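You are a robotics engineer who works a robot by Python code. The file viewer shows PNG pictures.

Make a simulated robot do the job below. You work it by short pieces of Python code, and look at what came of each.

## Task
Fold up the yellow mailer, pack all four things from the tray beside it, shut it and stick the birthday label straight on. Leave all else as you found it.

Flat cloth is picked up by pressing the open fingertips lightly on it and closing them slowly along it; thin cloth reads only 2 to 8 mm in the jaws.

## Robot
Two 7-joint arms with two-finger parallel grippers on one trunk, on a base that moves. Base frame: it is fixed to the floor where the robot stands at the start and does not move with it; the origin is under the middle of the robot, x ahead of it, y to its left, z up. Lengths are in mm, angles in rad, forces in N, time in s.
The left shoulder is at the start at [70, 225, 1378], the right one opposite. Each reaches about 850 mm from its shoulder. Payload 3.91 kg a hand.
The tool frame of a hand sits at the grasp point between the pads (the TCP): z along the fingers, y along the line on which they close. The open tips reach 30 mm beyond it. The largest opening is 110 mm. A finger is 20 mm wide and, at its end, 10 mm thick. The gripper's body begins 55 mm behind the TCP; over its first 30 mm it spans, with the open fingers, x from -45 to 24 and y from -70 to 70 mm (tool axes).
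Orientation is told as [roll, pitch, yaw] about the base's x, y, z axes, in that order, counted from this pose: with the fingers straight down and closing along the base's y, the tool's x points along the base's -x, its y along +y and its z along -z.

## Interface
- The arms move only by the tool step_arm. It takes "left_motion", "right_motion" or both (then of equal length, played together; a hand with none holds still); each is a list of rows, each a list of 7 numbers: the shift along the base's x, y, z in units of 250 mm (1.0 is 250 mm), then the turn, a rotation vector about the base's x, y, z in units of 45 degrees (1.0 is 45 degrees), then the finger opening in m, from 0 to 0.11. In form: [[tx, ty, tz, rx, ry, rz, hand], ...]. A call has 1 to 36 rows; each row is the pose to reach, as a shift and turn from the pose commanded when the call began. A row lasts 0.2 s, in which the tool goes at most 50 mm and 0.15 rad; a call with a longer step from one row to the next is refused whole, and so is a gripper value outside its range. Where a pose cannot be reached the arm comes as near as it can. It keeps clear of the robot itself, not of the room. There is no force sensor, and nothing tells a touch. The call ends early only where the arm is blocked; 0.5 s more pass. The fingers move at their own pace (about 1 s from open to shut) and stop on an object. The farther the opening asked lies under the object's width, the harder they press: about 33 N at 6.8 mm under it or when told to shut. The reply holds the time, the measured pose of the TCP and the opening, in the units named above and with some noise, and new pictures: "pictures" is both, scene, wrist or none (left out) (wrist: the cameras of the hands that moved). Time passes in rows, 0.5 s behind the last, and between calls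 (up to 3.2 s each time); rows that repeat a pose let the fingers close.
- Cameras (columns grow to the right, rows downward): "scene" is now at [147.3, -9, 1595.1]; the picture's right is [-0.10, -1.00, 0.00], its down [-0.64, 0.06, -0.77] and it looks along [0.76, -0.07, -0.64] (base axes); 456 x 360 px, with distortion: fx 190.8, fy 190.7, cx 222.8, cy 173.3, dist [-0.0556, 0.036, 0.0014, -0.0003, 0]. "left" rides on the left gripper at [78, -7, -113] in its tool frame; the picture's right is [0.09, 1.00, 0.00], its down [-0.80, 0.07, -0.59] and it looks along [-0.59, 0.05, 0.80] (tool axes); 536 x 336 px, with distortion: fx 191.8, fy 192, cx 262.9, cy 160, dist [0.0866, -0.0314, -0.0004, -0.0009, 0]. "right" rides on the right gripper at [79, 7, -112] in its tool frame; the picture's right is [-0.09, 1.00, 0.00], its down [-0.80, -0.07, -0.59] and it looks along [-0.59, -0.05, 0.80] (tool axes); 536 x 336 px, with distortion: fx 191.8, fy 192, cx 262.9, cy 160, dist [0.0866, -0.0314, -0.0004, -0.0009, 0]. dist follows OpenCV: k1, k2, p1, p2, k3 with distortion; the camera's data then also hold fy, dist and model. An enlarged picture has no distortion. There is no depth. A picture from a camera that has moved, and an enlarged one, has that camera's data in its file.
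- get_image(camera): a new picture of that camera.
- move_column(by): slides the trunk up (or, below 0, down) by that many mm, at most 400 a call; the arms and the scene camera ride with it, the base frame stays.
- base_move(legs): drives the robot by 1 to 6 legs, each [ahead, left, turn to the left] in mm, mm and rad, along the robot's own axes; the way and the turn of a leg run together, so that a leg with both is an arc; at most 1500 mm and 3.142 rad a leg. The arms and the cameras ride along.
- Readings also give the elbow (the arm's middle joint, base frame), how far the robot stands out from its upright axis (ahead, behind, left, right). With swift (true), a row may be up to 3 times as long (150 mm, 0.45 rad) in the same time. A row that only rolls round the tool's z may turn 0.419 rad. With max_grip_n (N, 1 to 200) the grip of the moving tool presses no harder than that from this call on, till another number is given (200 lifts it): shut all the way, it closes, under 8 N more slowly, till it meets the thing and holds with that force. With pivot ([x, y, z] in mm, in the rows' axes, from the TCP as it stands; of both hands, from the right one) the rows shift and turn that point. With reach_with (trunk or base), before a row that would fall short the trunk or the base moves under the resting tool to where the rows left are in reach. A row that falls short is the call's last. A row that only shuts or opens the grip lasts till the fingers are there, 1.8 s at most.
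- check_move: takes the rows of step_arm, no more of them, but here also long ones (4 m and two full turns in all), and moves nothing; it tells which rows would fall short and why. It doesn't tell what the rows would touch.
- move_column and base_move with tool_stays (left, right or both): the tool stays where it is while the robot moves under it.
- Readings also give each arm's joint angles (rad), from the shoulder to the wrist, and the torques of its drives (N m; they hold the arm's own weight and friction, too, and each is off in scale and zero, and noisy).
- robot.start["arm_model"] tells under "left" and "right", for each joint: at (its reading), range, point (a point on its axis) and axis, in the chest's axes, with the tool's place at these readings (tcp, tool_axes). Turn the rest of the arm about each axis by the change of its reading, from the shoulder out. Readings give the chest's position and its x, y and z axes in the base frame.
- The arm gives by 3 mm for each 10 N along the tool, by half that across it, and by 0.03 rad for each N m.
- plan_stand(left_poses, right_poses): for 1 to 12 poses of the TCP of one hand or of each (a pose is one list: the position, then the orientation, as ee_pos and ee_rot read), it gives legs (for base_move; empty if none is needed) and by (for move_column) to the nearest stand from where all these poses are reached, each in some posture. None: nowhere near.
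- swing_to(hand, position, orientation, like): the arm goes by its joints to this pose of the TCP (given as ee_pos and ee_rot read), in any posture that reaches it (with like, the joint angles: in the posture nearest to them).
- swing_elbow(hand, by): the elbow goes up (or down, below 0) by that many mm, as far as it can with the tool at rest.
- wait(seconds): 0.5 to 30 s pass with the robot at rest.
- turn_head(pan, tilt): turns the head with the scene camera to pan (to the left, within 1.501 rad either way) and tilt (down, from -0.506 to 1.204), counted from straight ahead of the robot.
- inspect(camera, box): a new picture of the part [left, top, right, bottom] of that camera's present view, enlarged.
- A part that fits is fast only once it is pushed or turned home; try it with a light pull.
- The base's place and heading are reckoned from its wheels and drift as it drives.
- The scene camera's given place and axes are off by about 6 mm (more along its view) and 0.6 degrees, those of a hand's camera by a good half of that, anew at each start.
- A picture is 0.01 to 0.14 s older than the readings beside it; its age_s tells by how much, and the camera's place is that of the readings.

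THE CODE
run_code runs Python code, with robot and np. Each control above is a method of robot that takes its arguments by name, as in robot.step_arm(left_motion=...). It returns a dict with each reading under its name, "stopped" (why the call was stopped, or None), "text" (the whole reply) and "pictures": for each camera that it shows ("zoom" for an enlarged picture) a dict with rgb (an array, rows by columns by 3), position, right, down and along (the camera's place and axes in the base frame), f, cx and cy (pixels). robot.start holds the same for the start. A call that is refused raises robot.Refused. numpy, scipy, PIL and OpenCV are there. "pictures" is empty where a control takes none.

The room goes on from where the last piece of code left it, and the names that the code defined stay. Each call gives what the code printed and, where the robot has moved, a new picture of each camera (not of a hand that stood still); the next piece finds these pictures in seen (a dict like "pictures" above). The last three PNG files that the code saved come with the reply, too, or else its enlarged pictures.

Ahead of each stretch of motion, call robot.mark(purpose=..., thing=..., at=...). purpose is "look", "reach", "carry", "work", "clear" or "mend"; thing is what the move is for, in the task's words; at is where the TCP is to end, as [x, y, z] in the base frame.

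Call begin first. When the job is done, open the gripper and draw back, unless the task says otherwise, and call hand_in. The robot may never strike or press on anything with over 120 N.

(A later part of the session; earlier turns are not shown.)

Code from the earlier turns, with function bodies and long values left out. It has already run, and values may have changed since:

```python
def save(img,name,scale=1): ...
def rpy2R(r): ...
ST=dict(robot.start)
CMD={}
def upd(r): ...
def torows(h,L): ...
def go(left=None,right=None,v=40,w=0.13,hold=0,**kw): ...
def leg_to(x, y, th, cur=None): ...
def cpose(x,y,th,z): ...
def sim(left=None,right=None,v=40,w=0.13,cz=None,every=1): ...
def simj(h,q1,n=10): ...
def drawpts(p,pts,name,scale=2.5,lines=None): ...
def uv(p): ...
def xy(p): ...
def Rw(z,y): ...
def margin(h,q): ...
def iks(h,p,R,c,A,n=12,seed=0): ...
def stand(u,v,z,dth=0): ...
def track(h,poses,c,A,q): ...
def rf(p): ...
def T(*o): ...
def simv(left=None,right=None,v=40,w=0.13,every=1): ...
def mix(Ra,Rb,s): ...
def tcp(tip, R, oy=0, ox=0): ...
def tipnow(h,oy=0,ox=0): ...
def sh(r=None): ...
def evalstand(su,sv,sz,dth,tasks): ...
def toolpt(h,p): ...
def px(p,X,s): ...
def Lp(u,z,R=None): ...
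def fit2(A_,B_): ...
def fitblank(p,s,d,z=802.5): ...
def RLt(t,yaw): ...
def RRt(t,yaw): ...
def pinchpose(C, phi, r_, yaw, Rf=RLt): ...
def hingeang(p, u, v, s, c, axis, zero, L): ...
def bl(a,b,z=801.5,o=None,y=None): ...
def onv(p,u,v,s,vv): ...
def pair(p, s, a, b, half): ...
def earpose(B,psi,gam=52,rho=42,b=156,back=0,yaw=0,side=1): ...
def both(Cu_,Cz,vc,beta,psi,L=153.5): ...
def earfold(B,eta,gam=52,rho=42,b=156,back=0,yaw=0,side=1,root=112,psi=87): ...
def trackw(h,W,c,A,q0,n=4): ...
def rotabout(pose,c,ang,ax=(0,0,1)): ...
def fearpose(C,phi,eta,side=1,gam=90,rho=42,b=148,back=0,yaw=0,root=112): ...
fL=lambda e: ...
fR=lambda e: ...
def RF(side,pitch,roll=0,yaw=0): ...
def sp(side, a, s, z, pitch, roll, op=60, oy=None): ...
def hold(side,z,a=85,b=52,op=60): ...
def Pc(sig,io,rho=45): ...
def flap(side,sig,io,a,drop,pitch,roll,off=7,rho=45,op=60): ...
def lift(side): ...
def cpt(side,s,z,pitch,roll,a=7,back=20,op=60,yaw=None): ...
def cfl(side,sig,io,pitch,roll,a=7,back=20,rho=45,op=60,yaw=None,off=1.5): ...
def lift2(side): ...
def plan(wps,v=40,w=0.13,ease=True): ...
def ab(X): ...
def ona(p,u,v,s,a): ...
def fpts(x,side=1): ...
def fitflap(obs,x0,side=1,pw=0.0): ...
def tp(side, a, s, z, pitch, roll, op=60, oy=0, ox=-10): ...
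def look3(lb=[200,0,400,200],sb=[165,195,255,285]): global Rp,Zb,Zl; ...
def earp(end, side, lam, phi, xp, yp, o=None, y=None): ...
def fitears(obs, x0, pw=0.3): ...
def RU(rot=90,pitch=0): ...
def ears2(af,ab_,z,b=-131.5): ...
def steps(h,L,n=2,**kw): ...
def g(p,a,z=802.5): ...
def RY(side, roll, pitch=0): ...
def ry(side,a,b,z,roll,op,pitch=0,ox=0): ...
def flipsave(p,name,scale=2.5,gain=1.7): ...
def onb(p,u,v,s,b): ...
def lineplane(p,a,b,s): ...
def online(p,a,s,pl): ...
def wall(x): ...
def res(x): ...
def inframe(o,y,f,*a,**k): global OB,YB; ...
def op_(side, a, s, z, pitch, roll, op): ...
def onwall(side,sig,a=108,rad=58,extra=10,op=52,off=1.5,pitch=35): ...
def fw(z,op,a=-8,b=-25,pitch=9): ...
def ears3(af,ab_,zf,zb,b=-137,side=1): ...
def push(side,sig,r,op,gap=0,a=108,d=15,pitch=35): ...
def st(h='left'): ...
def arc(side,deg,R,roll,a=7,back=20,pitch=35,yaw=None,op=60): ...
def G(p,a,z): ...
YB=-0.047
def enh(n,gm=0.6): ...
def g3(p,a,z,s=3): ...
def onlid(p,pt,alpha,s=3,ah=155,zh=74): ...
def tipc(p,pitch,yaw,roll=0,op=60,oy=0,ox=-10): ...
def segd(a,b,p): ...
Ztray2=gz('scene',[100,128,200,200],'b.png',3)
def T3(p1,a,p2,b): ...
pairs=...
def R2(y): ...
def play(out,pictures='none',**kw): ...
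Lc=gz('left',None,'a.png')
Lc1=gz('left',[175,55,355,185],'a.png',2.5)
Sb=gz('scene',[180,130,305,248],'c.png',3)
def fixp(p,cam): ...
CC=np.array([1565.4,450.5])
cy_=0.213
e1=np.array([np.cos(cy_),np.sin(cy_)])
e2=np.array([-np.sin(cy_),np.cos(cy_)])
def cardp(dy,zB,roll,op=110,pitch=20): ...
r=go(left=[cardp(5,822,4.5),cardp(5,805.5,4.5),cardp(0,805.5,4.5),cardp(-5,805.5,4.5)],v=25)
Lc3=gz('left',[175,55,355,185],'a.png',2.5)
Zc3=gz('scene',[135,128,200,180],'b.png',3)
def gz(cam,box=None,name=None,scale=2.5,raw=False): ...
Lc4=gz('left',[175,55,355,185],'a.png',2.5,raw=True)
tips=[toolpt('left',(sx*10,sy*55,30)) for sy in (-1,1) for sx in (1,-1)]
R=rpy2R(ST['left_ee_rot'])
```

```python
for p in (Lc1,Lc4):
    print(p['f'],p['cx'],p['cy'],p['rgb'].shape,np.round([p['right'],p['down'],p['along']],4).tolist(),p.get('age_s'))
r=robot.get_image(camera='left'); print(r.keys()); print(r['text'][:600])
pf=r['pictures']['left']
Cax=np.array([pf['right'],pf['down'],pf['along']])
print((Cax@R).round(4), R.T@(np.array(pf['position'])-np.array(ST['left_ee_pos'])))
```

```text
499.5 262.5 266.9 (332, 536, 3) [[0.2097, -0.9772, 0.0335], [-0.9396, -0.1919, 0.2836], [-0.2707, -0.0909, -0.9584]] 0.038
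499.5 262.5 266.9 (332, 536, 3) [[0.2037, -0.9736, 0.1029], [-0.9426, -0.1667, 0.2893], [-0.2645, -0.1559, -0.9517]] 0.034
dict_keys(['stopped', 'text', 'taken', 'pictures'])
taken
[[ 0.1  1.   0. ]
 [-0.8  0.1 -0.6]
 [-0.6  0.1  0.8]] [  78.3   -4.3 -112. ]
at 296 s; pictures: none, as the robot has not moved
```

```python
np.set_printoptions(precision=2,suppress=True)
MT={}
for h in ('left','right'):
    p=robot.start['pictures'][h]; R0_=rpy2R(robot.start[h+'_ee_rot'])
    MT[h]=(R0_.T@(np.array(p['position'])-np.array(robot.start[h+'_ee_pos'])), np.array([p['right'],p['down'],p['along']])@R0_)
    print(h,MT[h][0],MT[h][1].round(4).tolist())
def toolfrom(praw,h):
    C=np.array([praw['right'],praw['down'],praw['along']]); R=C.T@MT[h][1]
    U_,_,Vt=np.linalg.svd(R); R=U_@Vt
    return np.array(praw['position'])-R@MT[h][0],R
for p in (Lc1,Lc4):
    t,R=toolfrom(p,'left'); tips=np.array([t+R@np.array((sx*10,sy*55,30)) for sy in (-1,1) for sx in (1,-1)])
    print(uv(t),px(p,tips,2.5).round(0).tolist(),[uv(x).tolist() for x in tips])
print(uv(CMD['left'][0]))
```

```text
left [  78.03  -10.44 -115.21] [[0.0867, 0.9962, -0.0009], [-0.7999, 0.0691, -0.5963], [-0.5939, 0.0525, 0.8029]]
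right [  79.21    5.99 -112.03] [[-0.0896, 0.996, -0.0003], [-0.8016, -0.0723, -0.5934], [-0.5911, -0.053, 0.8049]]
[1557.63  448.33  897.96] [[250.0, 383.0], [266.0, 524.0], [1117.0, 453.0], [1073.0, 584.0]] [[1564.6089725070208, 506.28198515835703, 873.1134682285306], [1546.3165894381636, 502.07352509754344, 866.2085724596781], [1589.1669014575687, 399.0587488640447, 873.4062552396988], [1570.8745183887113, 394.8502888032311, 866.5013594708463]]
[1565.78  445.6   838.7 ] [[250.0, 383.0], [266.0, 524.0], [1117.0, 453.0], [1073.0, 584.0]] [[1573.4501886820672, 501.67918549516025, 810.0432179763363], [1555.2279044346633, 497.10095144186084, 803.1884291568301], [1597.3502802667886, 394.60395383695396, 818.0232171983527], [1579.1279960193847, 390.0257197836546, 811.1684283788464]]
[1561.14  447.17  841.33]
at 296 s; pictures: none, as the robot has not moved
```

```python
r=steps('left',[cardp(-13.5,805.5,4.5)],n=7); sh(r)
```

```text
l tcp [1564.65  443.92  841.3 ] tip [1575.08  444.23  813.18] open 110.0 err [ 1.71  5.05 -0.03] rot err [8.74 2.1  5.3 ] elb [1143.63  503.15 1052.8 ]
   q [0.84, -0.03, -0.204, 0.703, -0.164, -1.178, -2.571] tau [17.33, -4.03, 2.3, 8.64, -0.03, 0.29, 0.24]
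r tcp [1218.76  -63.88  930.7 ] tip [1235.95  -64.64  906.13] open 29.8 err [-0.72 -0.73 -0.61] rot err [ 1.63 -0.21  0.55] elb [ 876.67 -228.97 1294.5 ]
   q [0.665, 1.852, -1.229, 2.403, -0.445, -0.517, -1.208] tau [5.78, 8.97, 5.35, 1.44, 1.12, 0.03, -0.13]
t 298.0 chest [ 841.09  288.89 1239.7 ] out [778.0, 265.0, 280.0, 590.0]
at 298 s; pictures: scene, left
```

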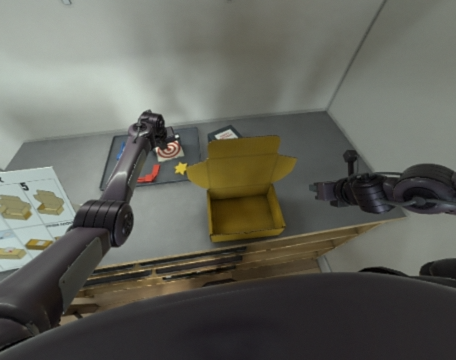

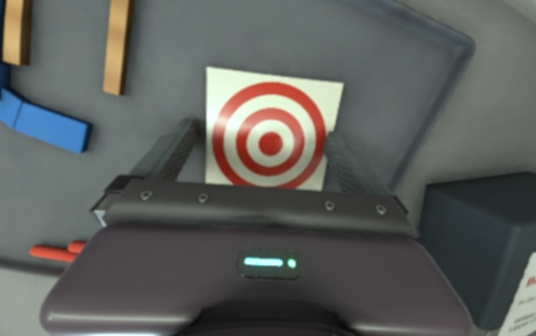

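```python
Lc5=gz('left',[175,55,355,185],'a.png',2.5,raw=True)
Zc5=gz('scene',[140,135,192,176],'b.png',3)
print(uv(Lc5['position']))
```

```text
[1596.47  463.12  973.9 ]
at 298 s; pictures: a.png, b.png
```

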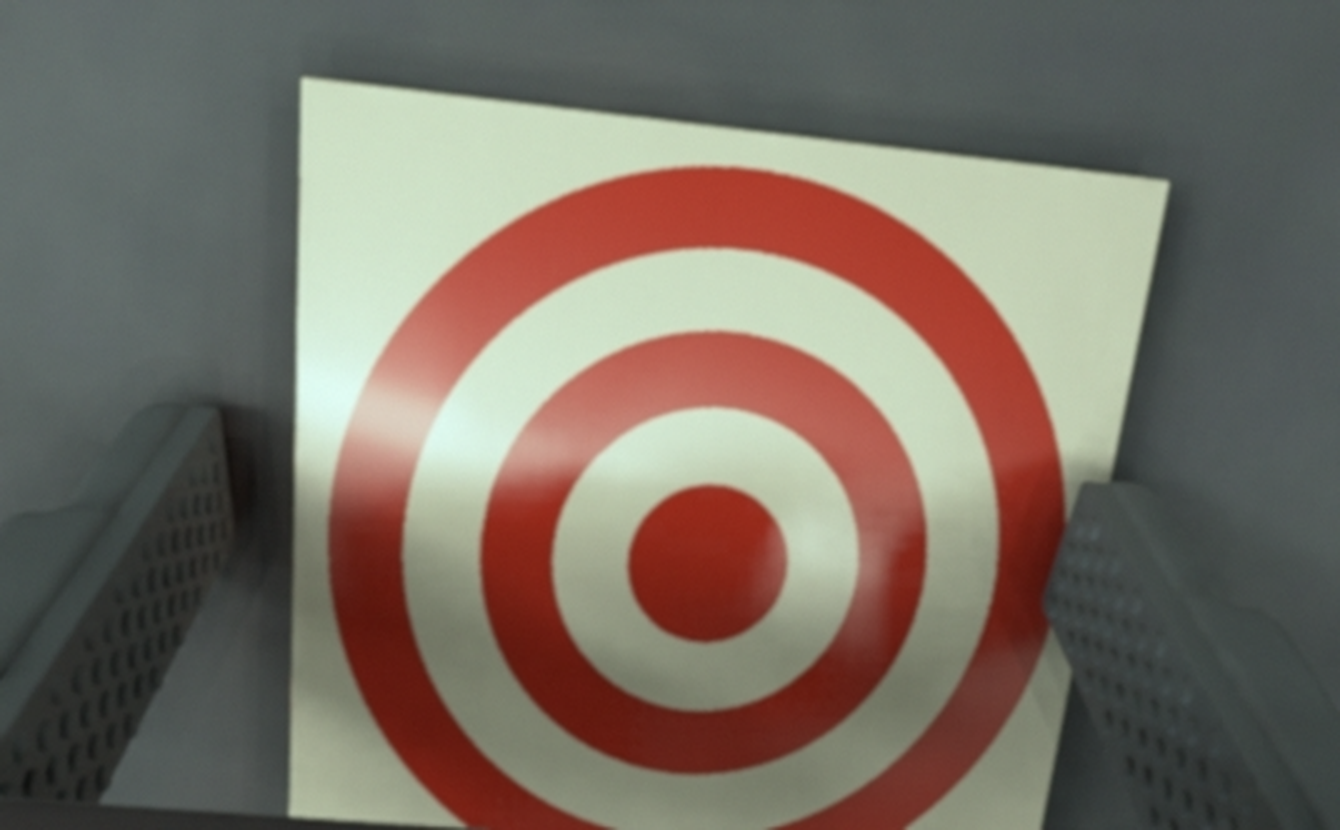

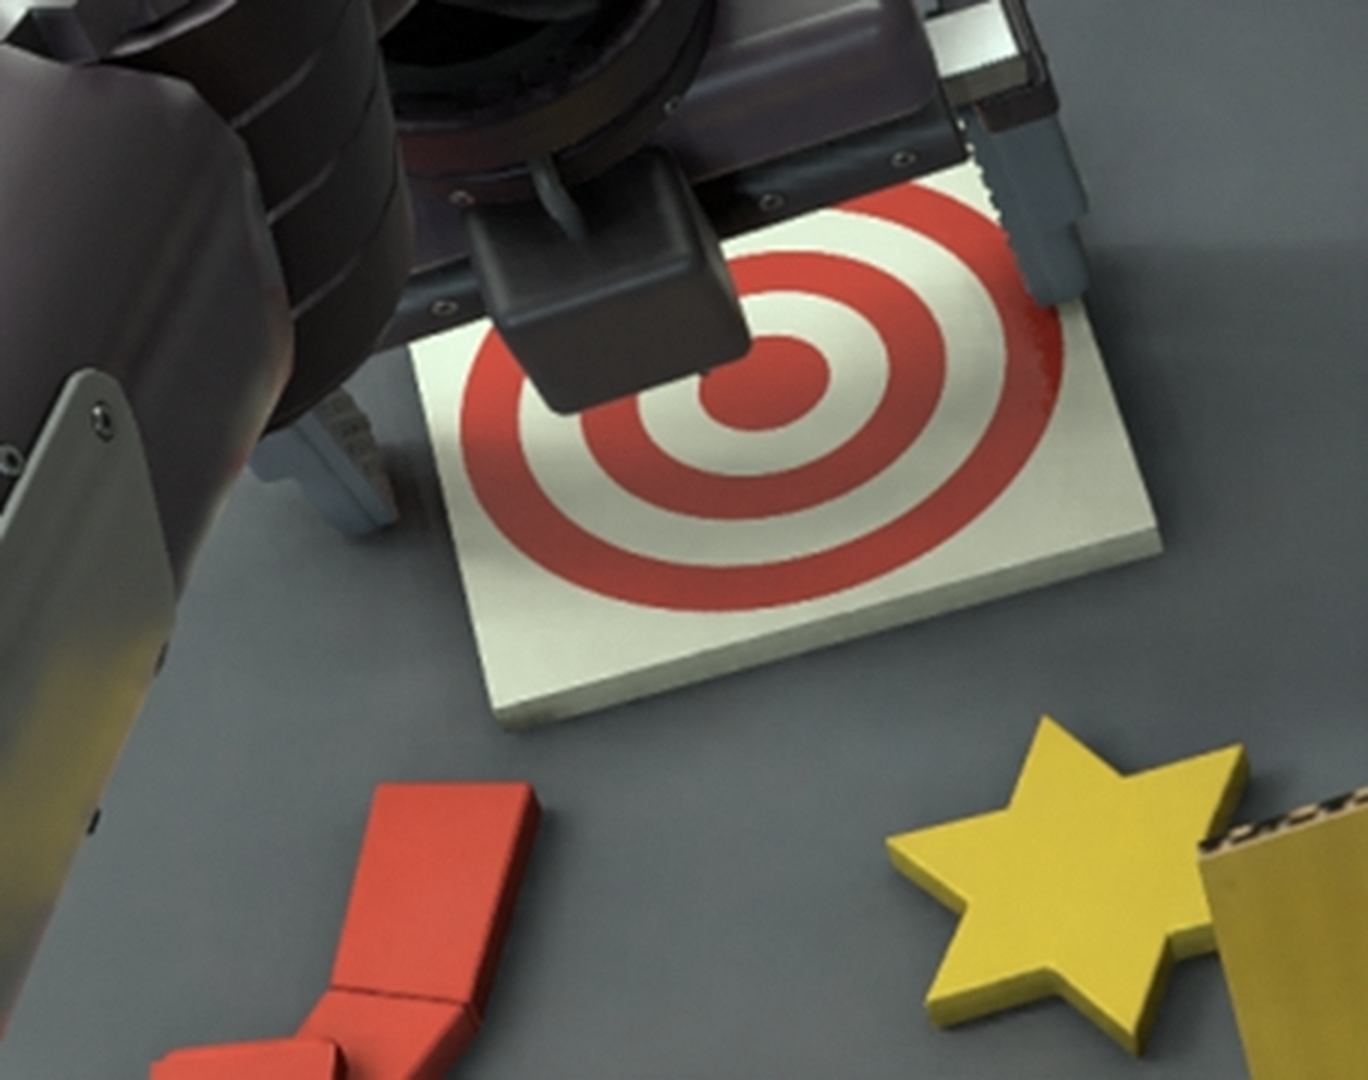

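```python
print('star shift',g3(Zc5,(1046,714),811)-g3(Ztray2,pairs['s0'][1],811),'red',g3(Zc5,(378,785),815)-g3(Ztray2,pairs['rb0'][1],815))
robot.mark(purpose='mend',thing='tray',at=list(cardp(10,808.5,4.5)[0]))
r=steps('left',[cardp(-2,805.5,4.5),cardp(10,805.5,4.5),cardp(6,810,4.5)],n=3); sh(r)
print('B',tipnow('left',-55,-10),'A',tipnow('left',55,-10))
Lc6=gz('left',[175,55,355,185],'a.png',2.5,raw=True)
Zc6=gz('scene',[140,135,192,176],'b.png',3)
```

```text
star shift [  3.46 -16.42   0.  ] red [  4.15 -16.9    0.  ]
l tcp [1560.86  460.44  844.6 ] tip [1571.38  460.42  816.5 ] open 109.6 err [ 2.04  2.51 -1.23] rot err [-2.21 -0.61  4.21] elb [1135.93  513.37 1044.3 ]
   q [0.799, 0.0, -0.166, 0.784, -0.211, -1.21, -2.569] tau [18.17, -0.93, 2.91, 9.83, 0.14, 0.15, 0.11]
r tcp [1218.97  -64.06  930.6 ] tip [1236.12  -64.72  905.99] open 29.8 err [-0.5  -0.91 -0.71] rot err [3.36 1.71 3.7 ] elb [ 876.67 -228.97 1294.5 ]
   q [0.665, 1.854, -1.229, 2.405, -0.443, -0.517, -1.208] tau [5.52, 9.42, 4.9, 0.74, 1.13, 0.04, 0.01]
t 300.9 chest [ 841.71  288.74 1239.6 ] out [774.0, 265.0, 278.0, 590.0]
B [1550.45  511.66  808.65] A [1574.07  404.6   817.53]
at 301 s; pictures: scene, left, a.png, b.png
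```

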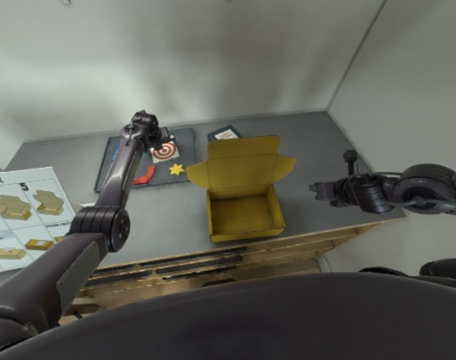

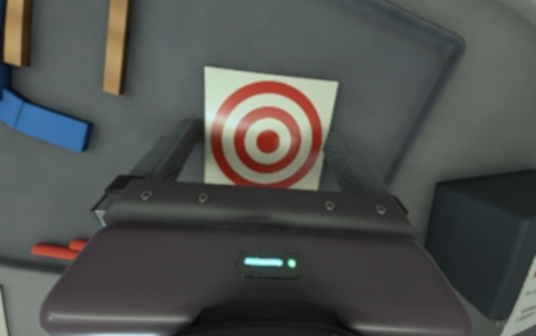

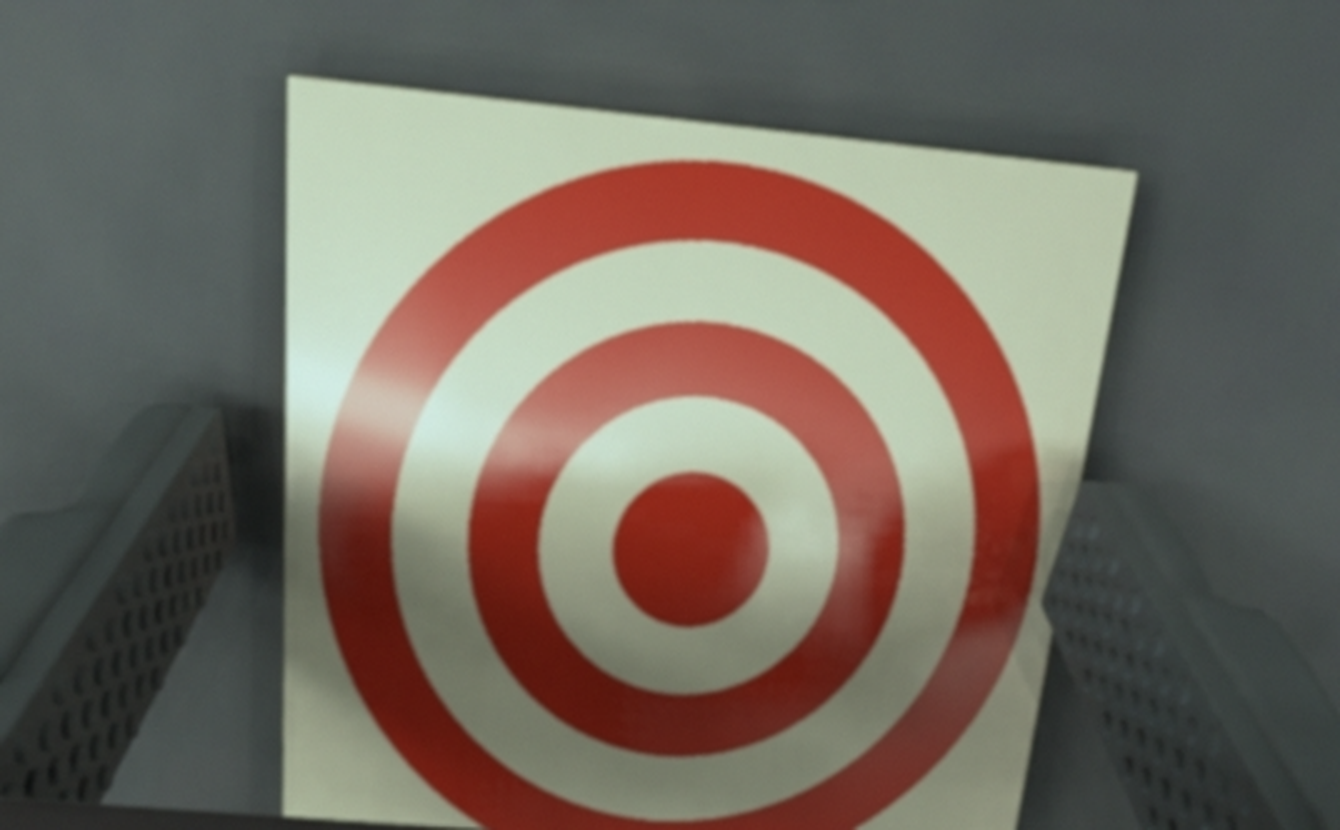

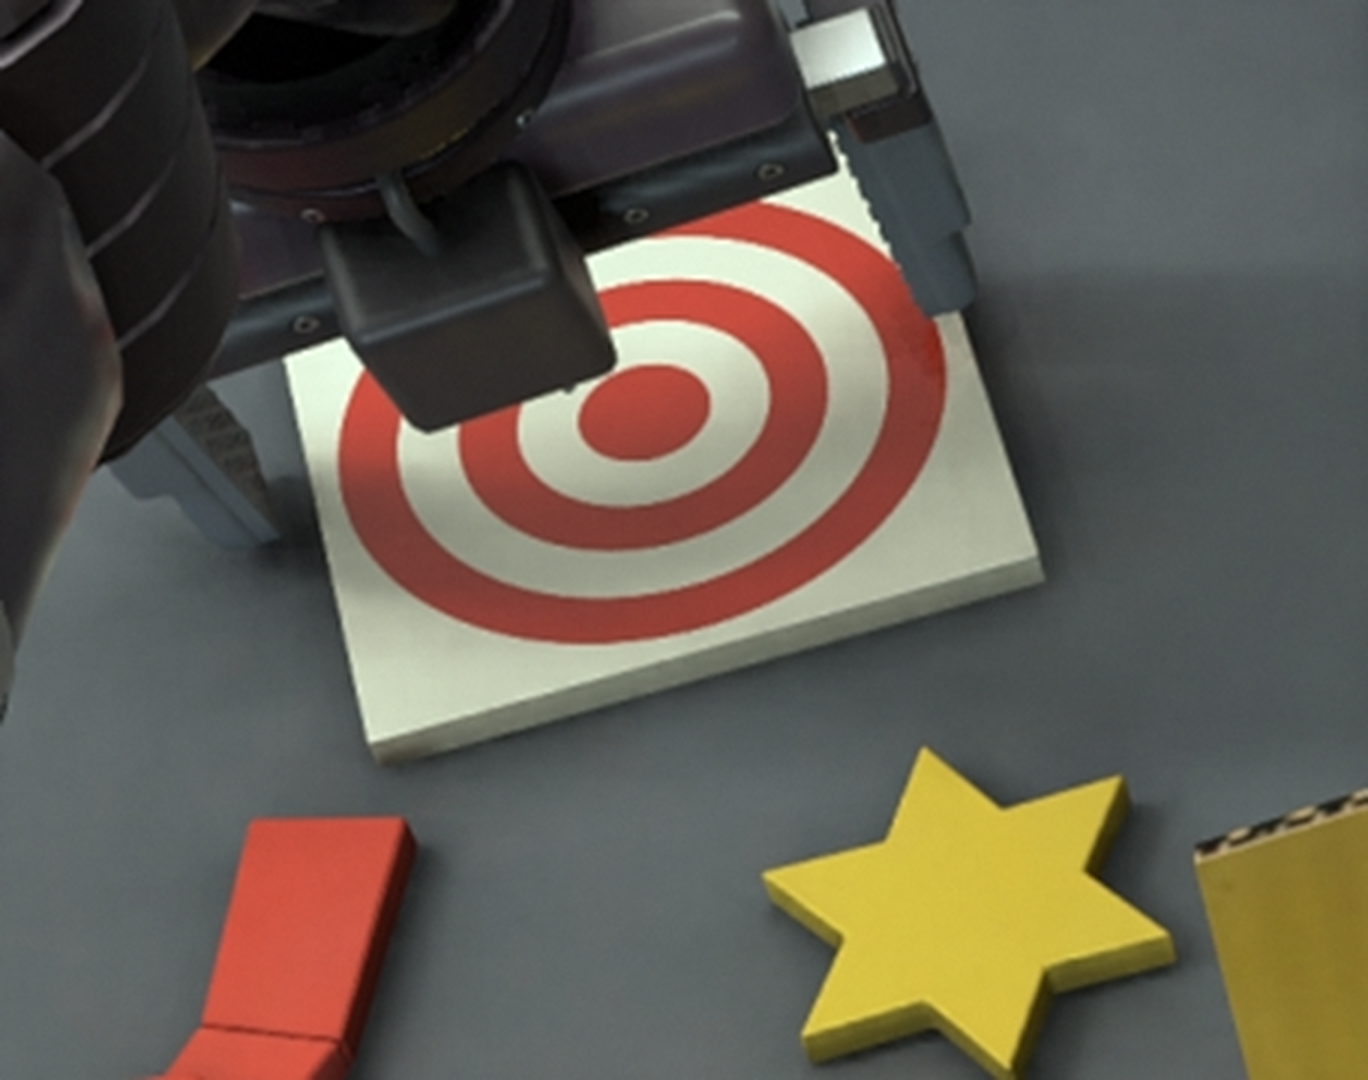

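```python
print('star shift',g3(Zc6,(923,746),811)-g3(Ztray2,pairs['s0'][1],811))
robot.mark(purpose='reach',thing='target card',at=list(cardp(-1,808.5,0)[0]))
r=steps('left',[cardp(-1,809,4.5),cardp(-1,808.5,0)],n=3); sh(r)
print('B',tipnow('left',-55,-10),'A',tipnow('left',55,-10))
Lc7=gz('left',[175,55,355,185],'a.png',2.5,raw=True)
Zc7=gz('scene',[140,135,192,176],'b.png',3)
```

```text
star shift [-0.37  2.95  0.  ]
l tcp [1561.83  451.39  841.9 ] tip [1572.1   453.47  813.79] open 109.5 err [0.97 2.89 1.79] rot err [-3.8  -8.95  2.52] elb [1142.58  509.98 1056.5 ]
   q [0.845, -0.007, -0.272, 0.712, -0.159, -1.203, -2.552] tau [15.75, -1.13, 2.73, 7.42, 0.18, -0.14, 0.02]
r tcp [1219.78  -64.08  930.9 ] tip [1236.98  -64.74  906.33] open 29.8 err [ 0.3  -0.93 -0.41] rot err [ 4.08 -0.33  3.28] elb [ 876.67 -228.97 1294.5 ]
   q [0.665, 1.852, -1.229, 2.405, -0.443, -0.518, -1.208] tau [5.74, 8.66, 5.65, 0.98, 1.11, -0.06, -0.03]
t 302.4 chest [ 840.35  287.11 1239.7 ] out [777.0, 265.0, 279.0, 591.0]
B [1551.19  505.18  809.99] A [1574.71  397.72  810.61]
at 302 s; pictures: scene, left, a.png, b.png
```

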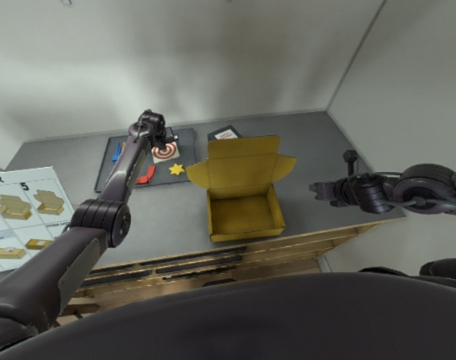

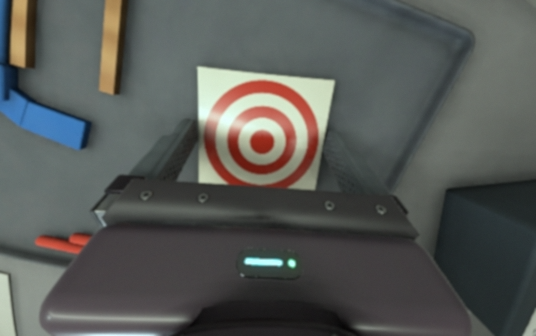

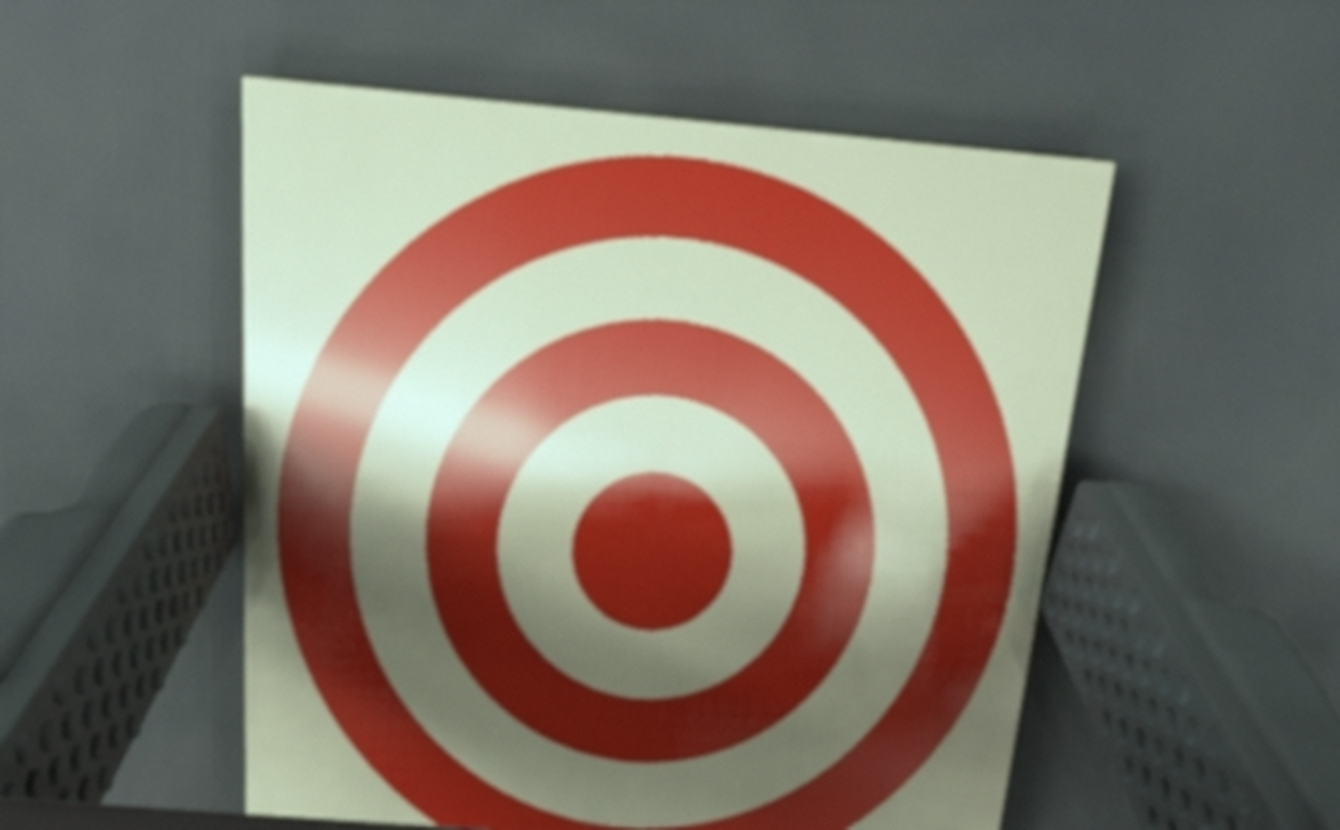

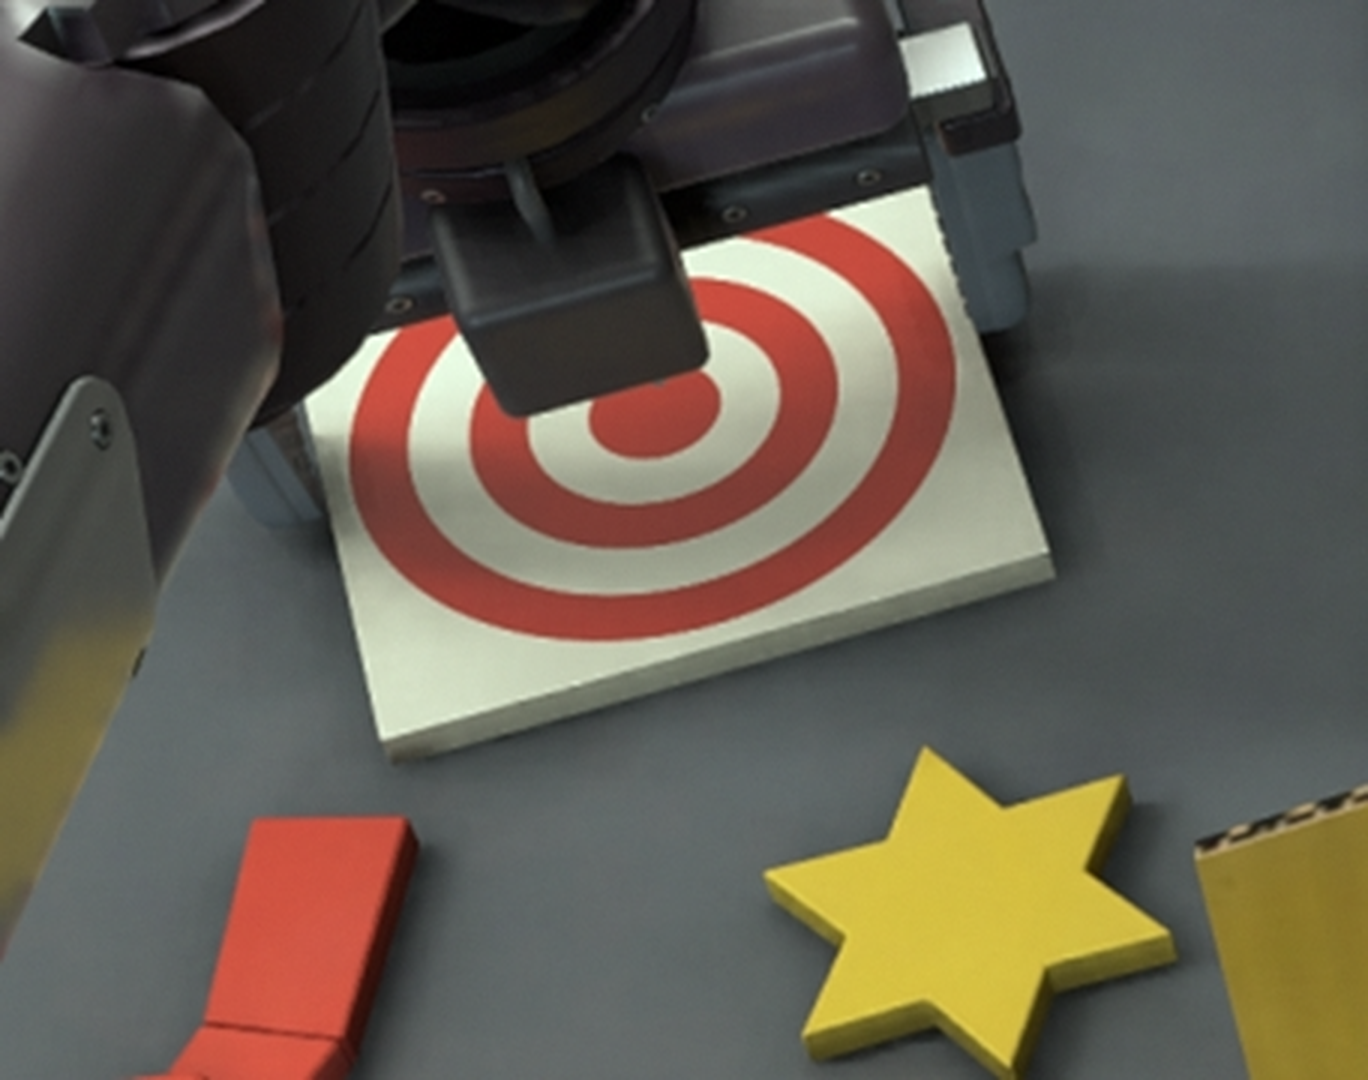

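```python
r=steps('left',[cardp(-1,805,0)],n=2)
print('B',tipnow('left',-55,-10),'A',tipnow('left',55,-10),ST['left_joint torques'])
Lc8=gz('left',[175,55,355,185],'a.png',2.5,raw=True)
r=steps('left',[cardp(-1,805,0)[:2]+(0.09,)],n=1,max_grip_n=15); sh(r)
Lc9=gz('left',[175,55,355,185],'c.png',2.5,raw=True)
Zc8=gz('scene',[140,135,192,176],'b.png',3)
```

```text
B [1551.47  505.1   809.13] A [1574.84  397.62  810.47] [14.7, -1.86, 2.72, 6.46, 0.11, -0.16, 0.0]
l tcp [1563.57  450.95  842.7 ] tip [1573.93  452.8   814.61] open 92.1 err [2.72 2.46 6.09] rot err [-12.73 -11.97   4.05] elb [1144.05  508.21 1058.6 ]
   q [0.85, -0.009, -0.265, 0.7, -0.162, -1.19, -2.55] tau [12.68, -2.47, 1.77, 6.29, -0.12, -0.28, 0.02]
r tcp [1220.1   -64.25  930.7 ] tip [1237.3   -64.91  906.13] open 29.8 err [ 0.62 -1.1  -0.61] rot err [ 4.08 -0.33  3.28] elb [ 877.47 -228.9  1296.3 ]
   q [0.665, 1.848, -1.227, 2.402, -0.447, -0.517, -1.206] tau [5.83, 8.98, 5.2, 1.21, 1.16, 0.0, -0.06]
t 304.6 chest [ 840.96  287.07 1239.7 ] out [778.0, 265.0, 279.0, 591.0]
at 305 s; pictures: scene, left, a.png, c.png, b.png
```

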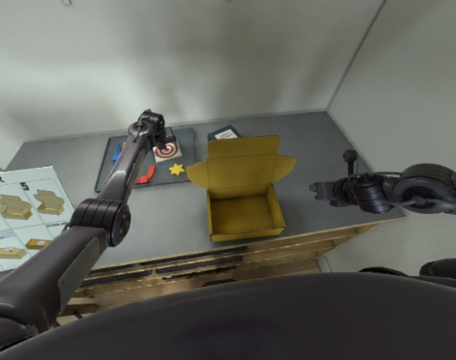

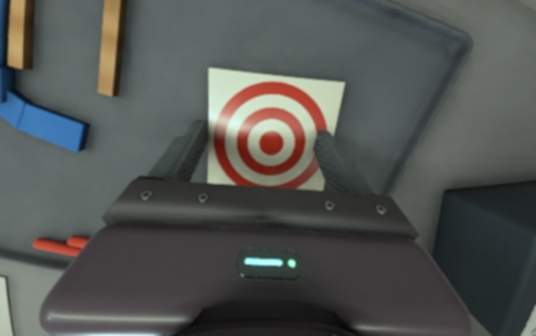

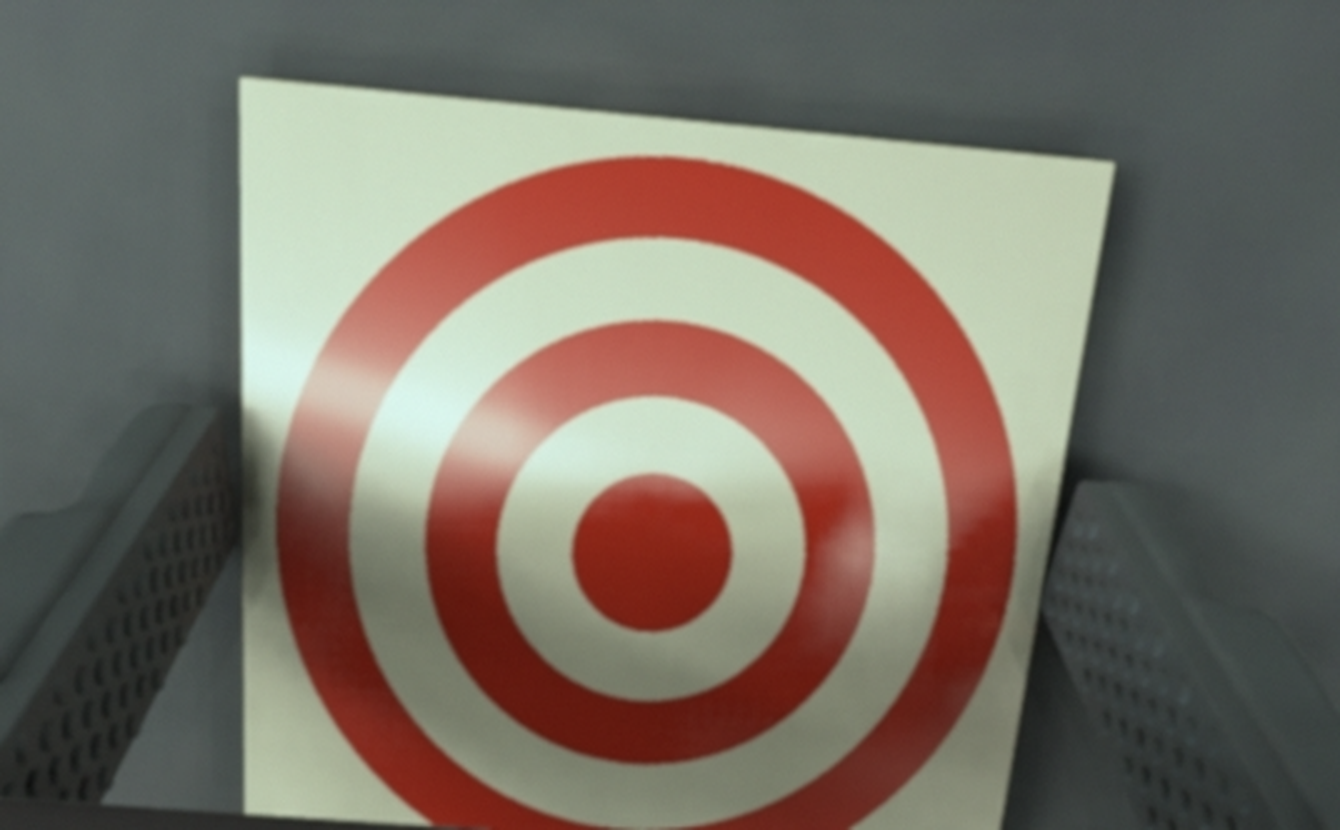

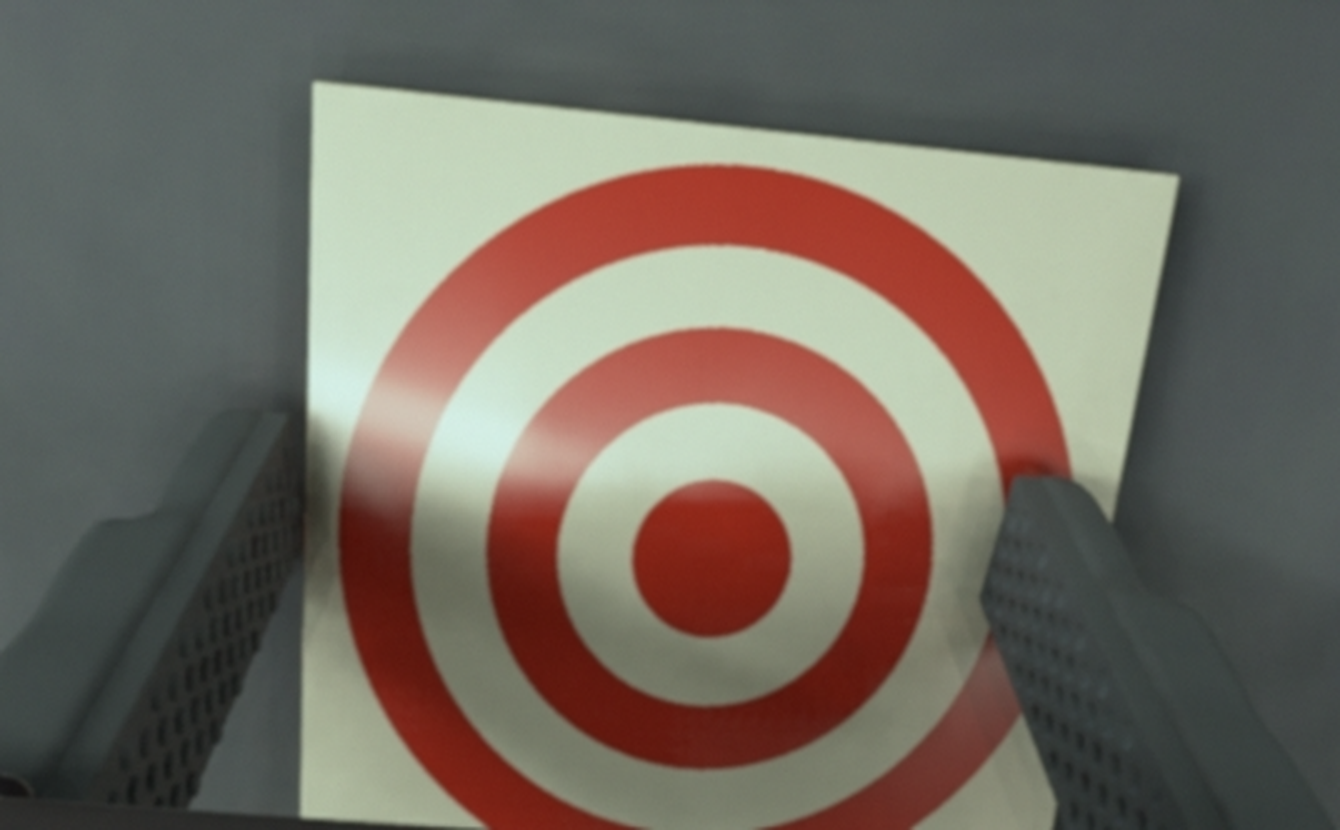

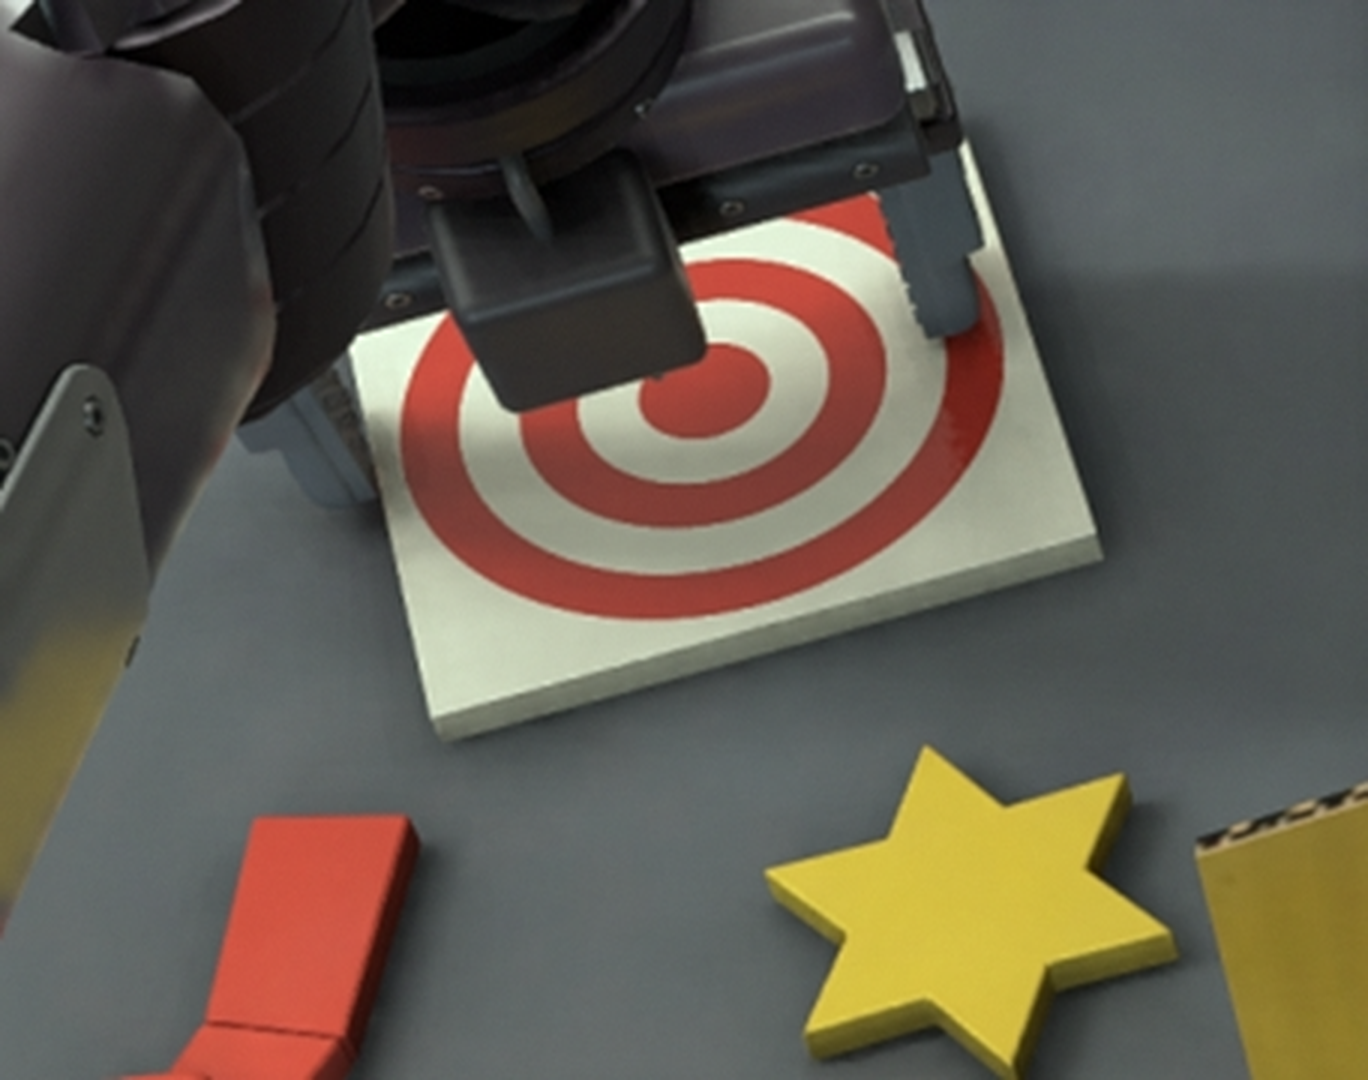

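```python
robot.mark(purpose='mend',thing='target card',at=list(cardp(-16,801,-1.5)[0]))
r=steps('left',[cardp(-2,810,4),cardp(-6,809,4),cardp(-11,808.5,3),cardp(-13,808,1.2),cardp(-15,806,0),cardp(-16,801,-1.5)],n=2,max_grip_n=200); sh(r)
print('B',tipnow('left',-55,-10),'A',tipnow('left',55,-10))
Lc8=gz('left',[175,55,355,185],'a.png',2.5,raw=True)
Zc8=gz('scene',[140,135,192,176],'b.png',3)
```

```text
l tcp [1566.75  435.58  836.7 ] tip [1576.86  438.26  808.58] open 109.9 err [2.55 2.54 5.54] rot err [-10.34  -9.41   7.68] elb [1152.55  499.18 1070.1 ]
   q [0.906, -0.042, -0.321, 0.59, -0.134, -1.157, -2.529] tau [11.89, -2.03, 2.28, 5.6, -0.2, -0.53, -0.08]
r tcp [1219.58  -64.1   930.9 ] tip [1236.78  -64.75  906.33] open 29.8 err [ 0.1  -0.95 -0.41] rot err [ 4.08 -0.33  3.28] elb [ 877.47 -228.9  1296.3 ]
   q [0.665, 1.848, -1.227, 2.402, -0.447, -0.518, -1.206] tau [5.91, 9.34, 5.21, 0.79, 1.08, -0.06, -0.09]
t 307.3 chest [ 840.27  286.9  1239.8 ] out [782.0, 265.0, 280.0, 591.0]
B [1555.66  489.91  805.87] A [1579.75  382.59  804.33]
at 307 s; pictures: scene, left, a.png, b.png
```

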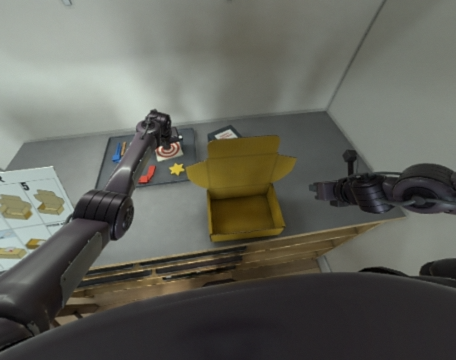

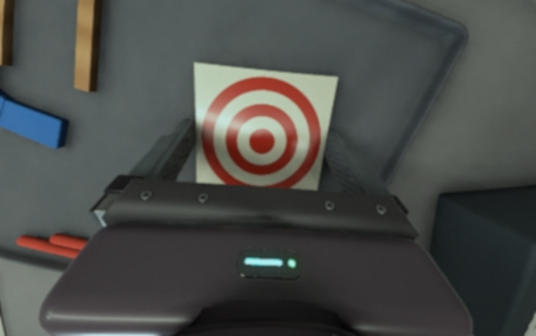

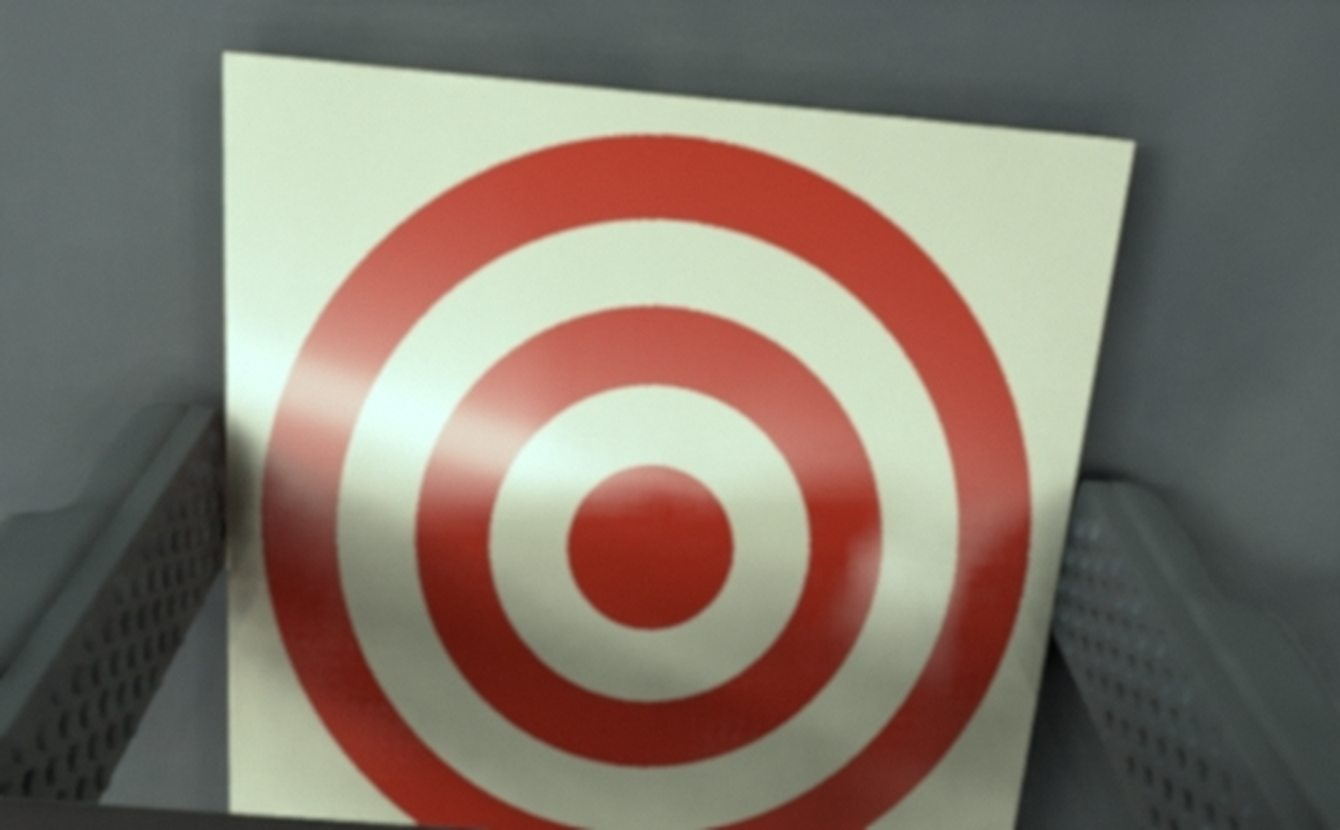

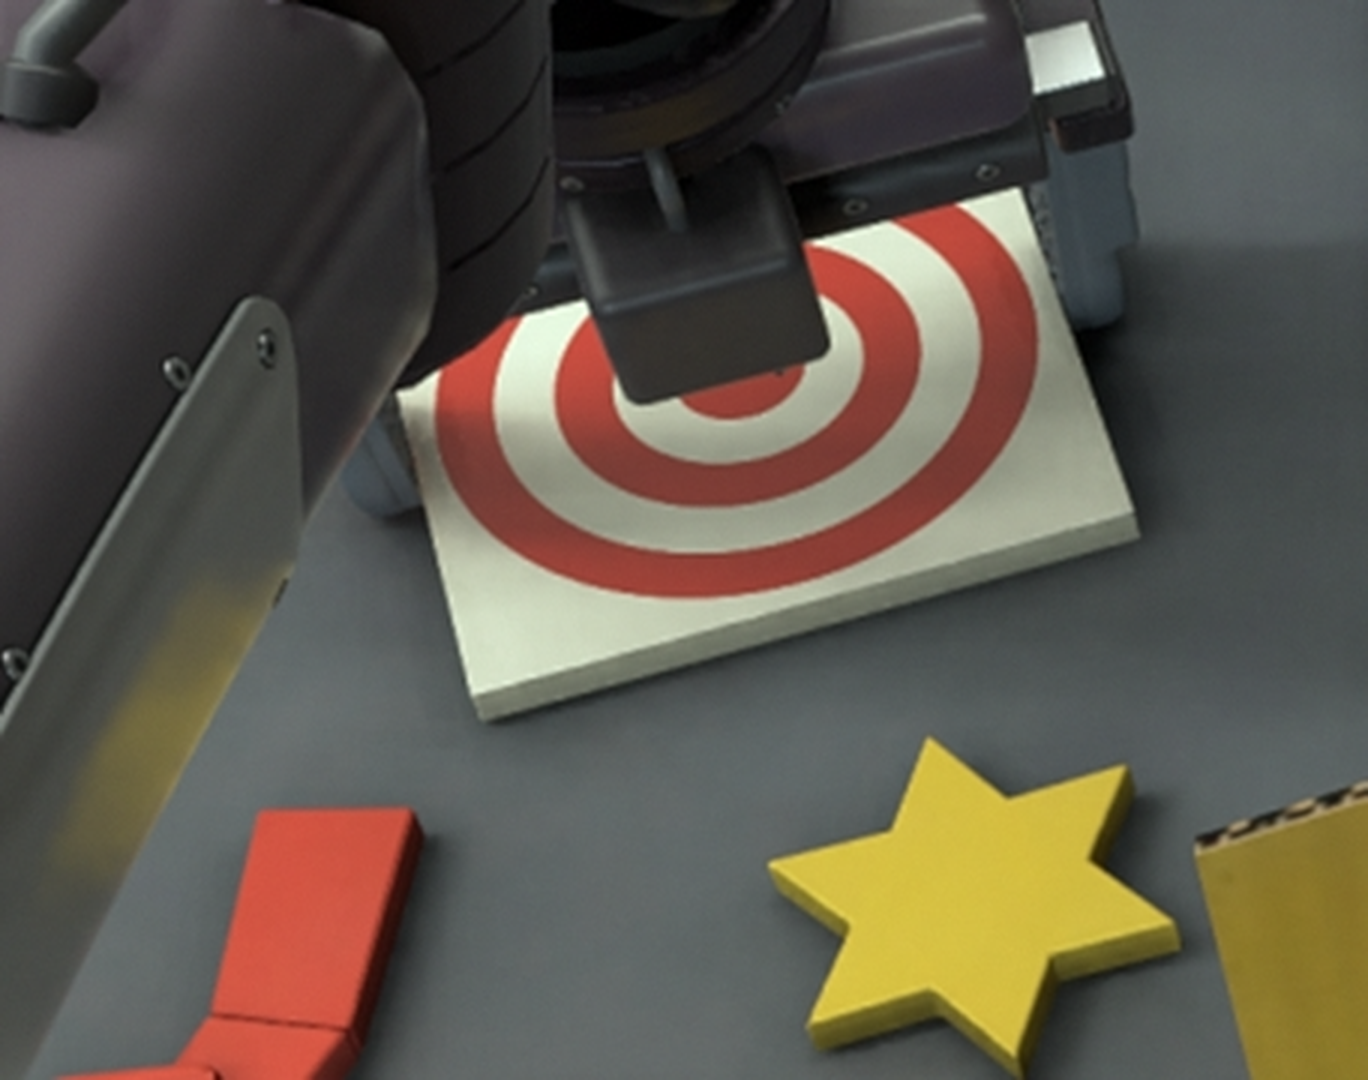

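```python
def cardq(dy,zB,roll=0,op=100): 
    p=cardp(dy,zB,roll); return (p[0],p[1],op/1000)
robot.mark(purpose='carry',thing='target card',at=list(tipc(bl(84,-1,807),20,YB)[0]))
r=steps('left',[cardq(-14.5,804.5,-1)],n=3,max_grip_n=15); print(ST['left_opening'])
r=go(left=[cardq(-14,815,-1),tipc([1550,445,855],20,0.19,-1,100)],v=25); sh(r)
Lc8=gz('left',None,'a.png',2.5)
def g3b(a,z): return ab(g3(Sb,a,z))
print([g3b(a,875).tolist() for a in [(357,545),(956,491),(381,963),(1076,886),(408,947),(1043,880)]])
```

```text
109.2
l tcp [1548.5  446.8  886.1] tip [1558.54  449.35  857.95] open 109.2 err [-0.76  2.51 -0.51] rot err [ 2.79 -2.52  4.78] elb [1128.89  512.39 1040.  ]
   q [0.785, 0.0, -0.26, 0.937, -0.157, -1.381, -2.583] tau [18.97, -2.29, 3.06, 10.13, 0.39, 0.11, 0.13]
r tcp [1219.63  -63.6   930.  ] tip [1236.78  -64.25  905.39] open 29.8 err [ 0.16 -0.44 -1.31] rot err [4.18 1.67 3.27] elb [ 873.8  -227.24 1295.1 ]
   q [0.667, 1.855, -1.227, 2.407, -0.447, -0.515, -1.204] tau [6.02, 8.75, 5.32, 0.76, 1.09, -0.07, -0.05]
t 309.1 chest [ 842.    287.77 1239.5 ] out [766.0, 265.0, 279.0, 590.0]
[[157.2, 109.8, 74.0], [159.0, -120.6, 74.0], [-0.1, 109.4, 74.0], [3.1, -122.0, 74.0], [4.2, 100.3, 74.0], [6.2, -111.6, 74.0]]
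at 309 s; pictures: scene, left, a.png
```

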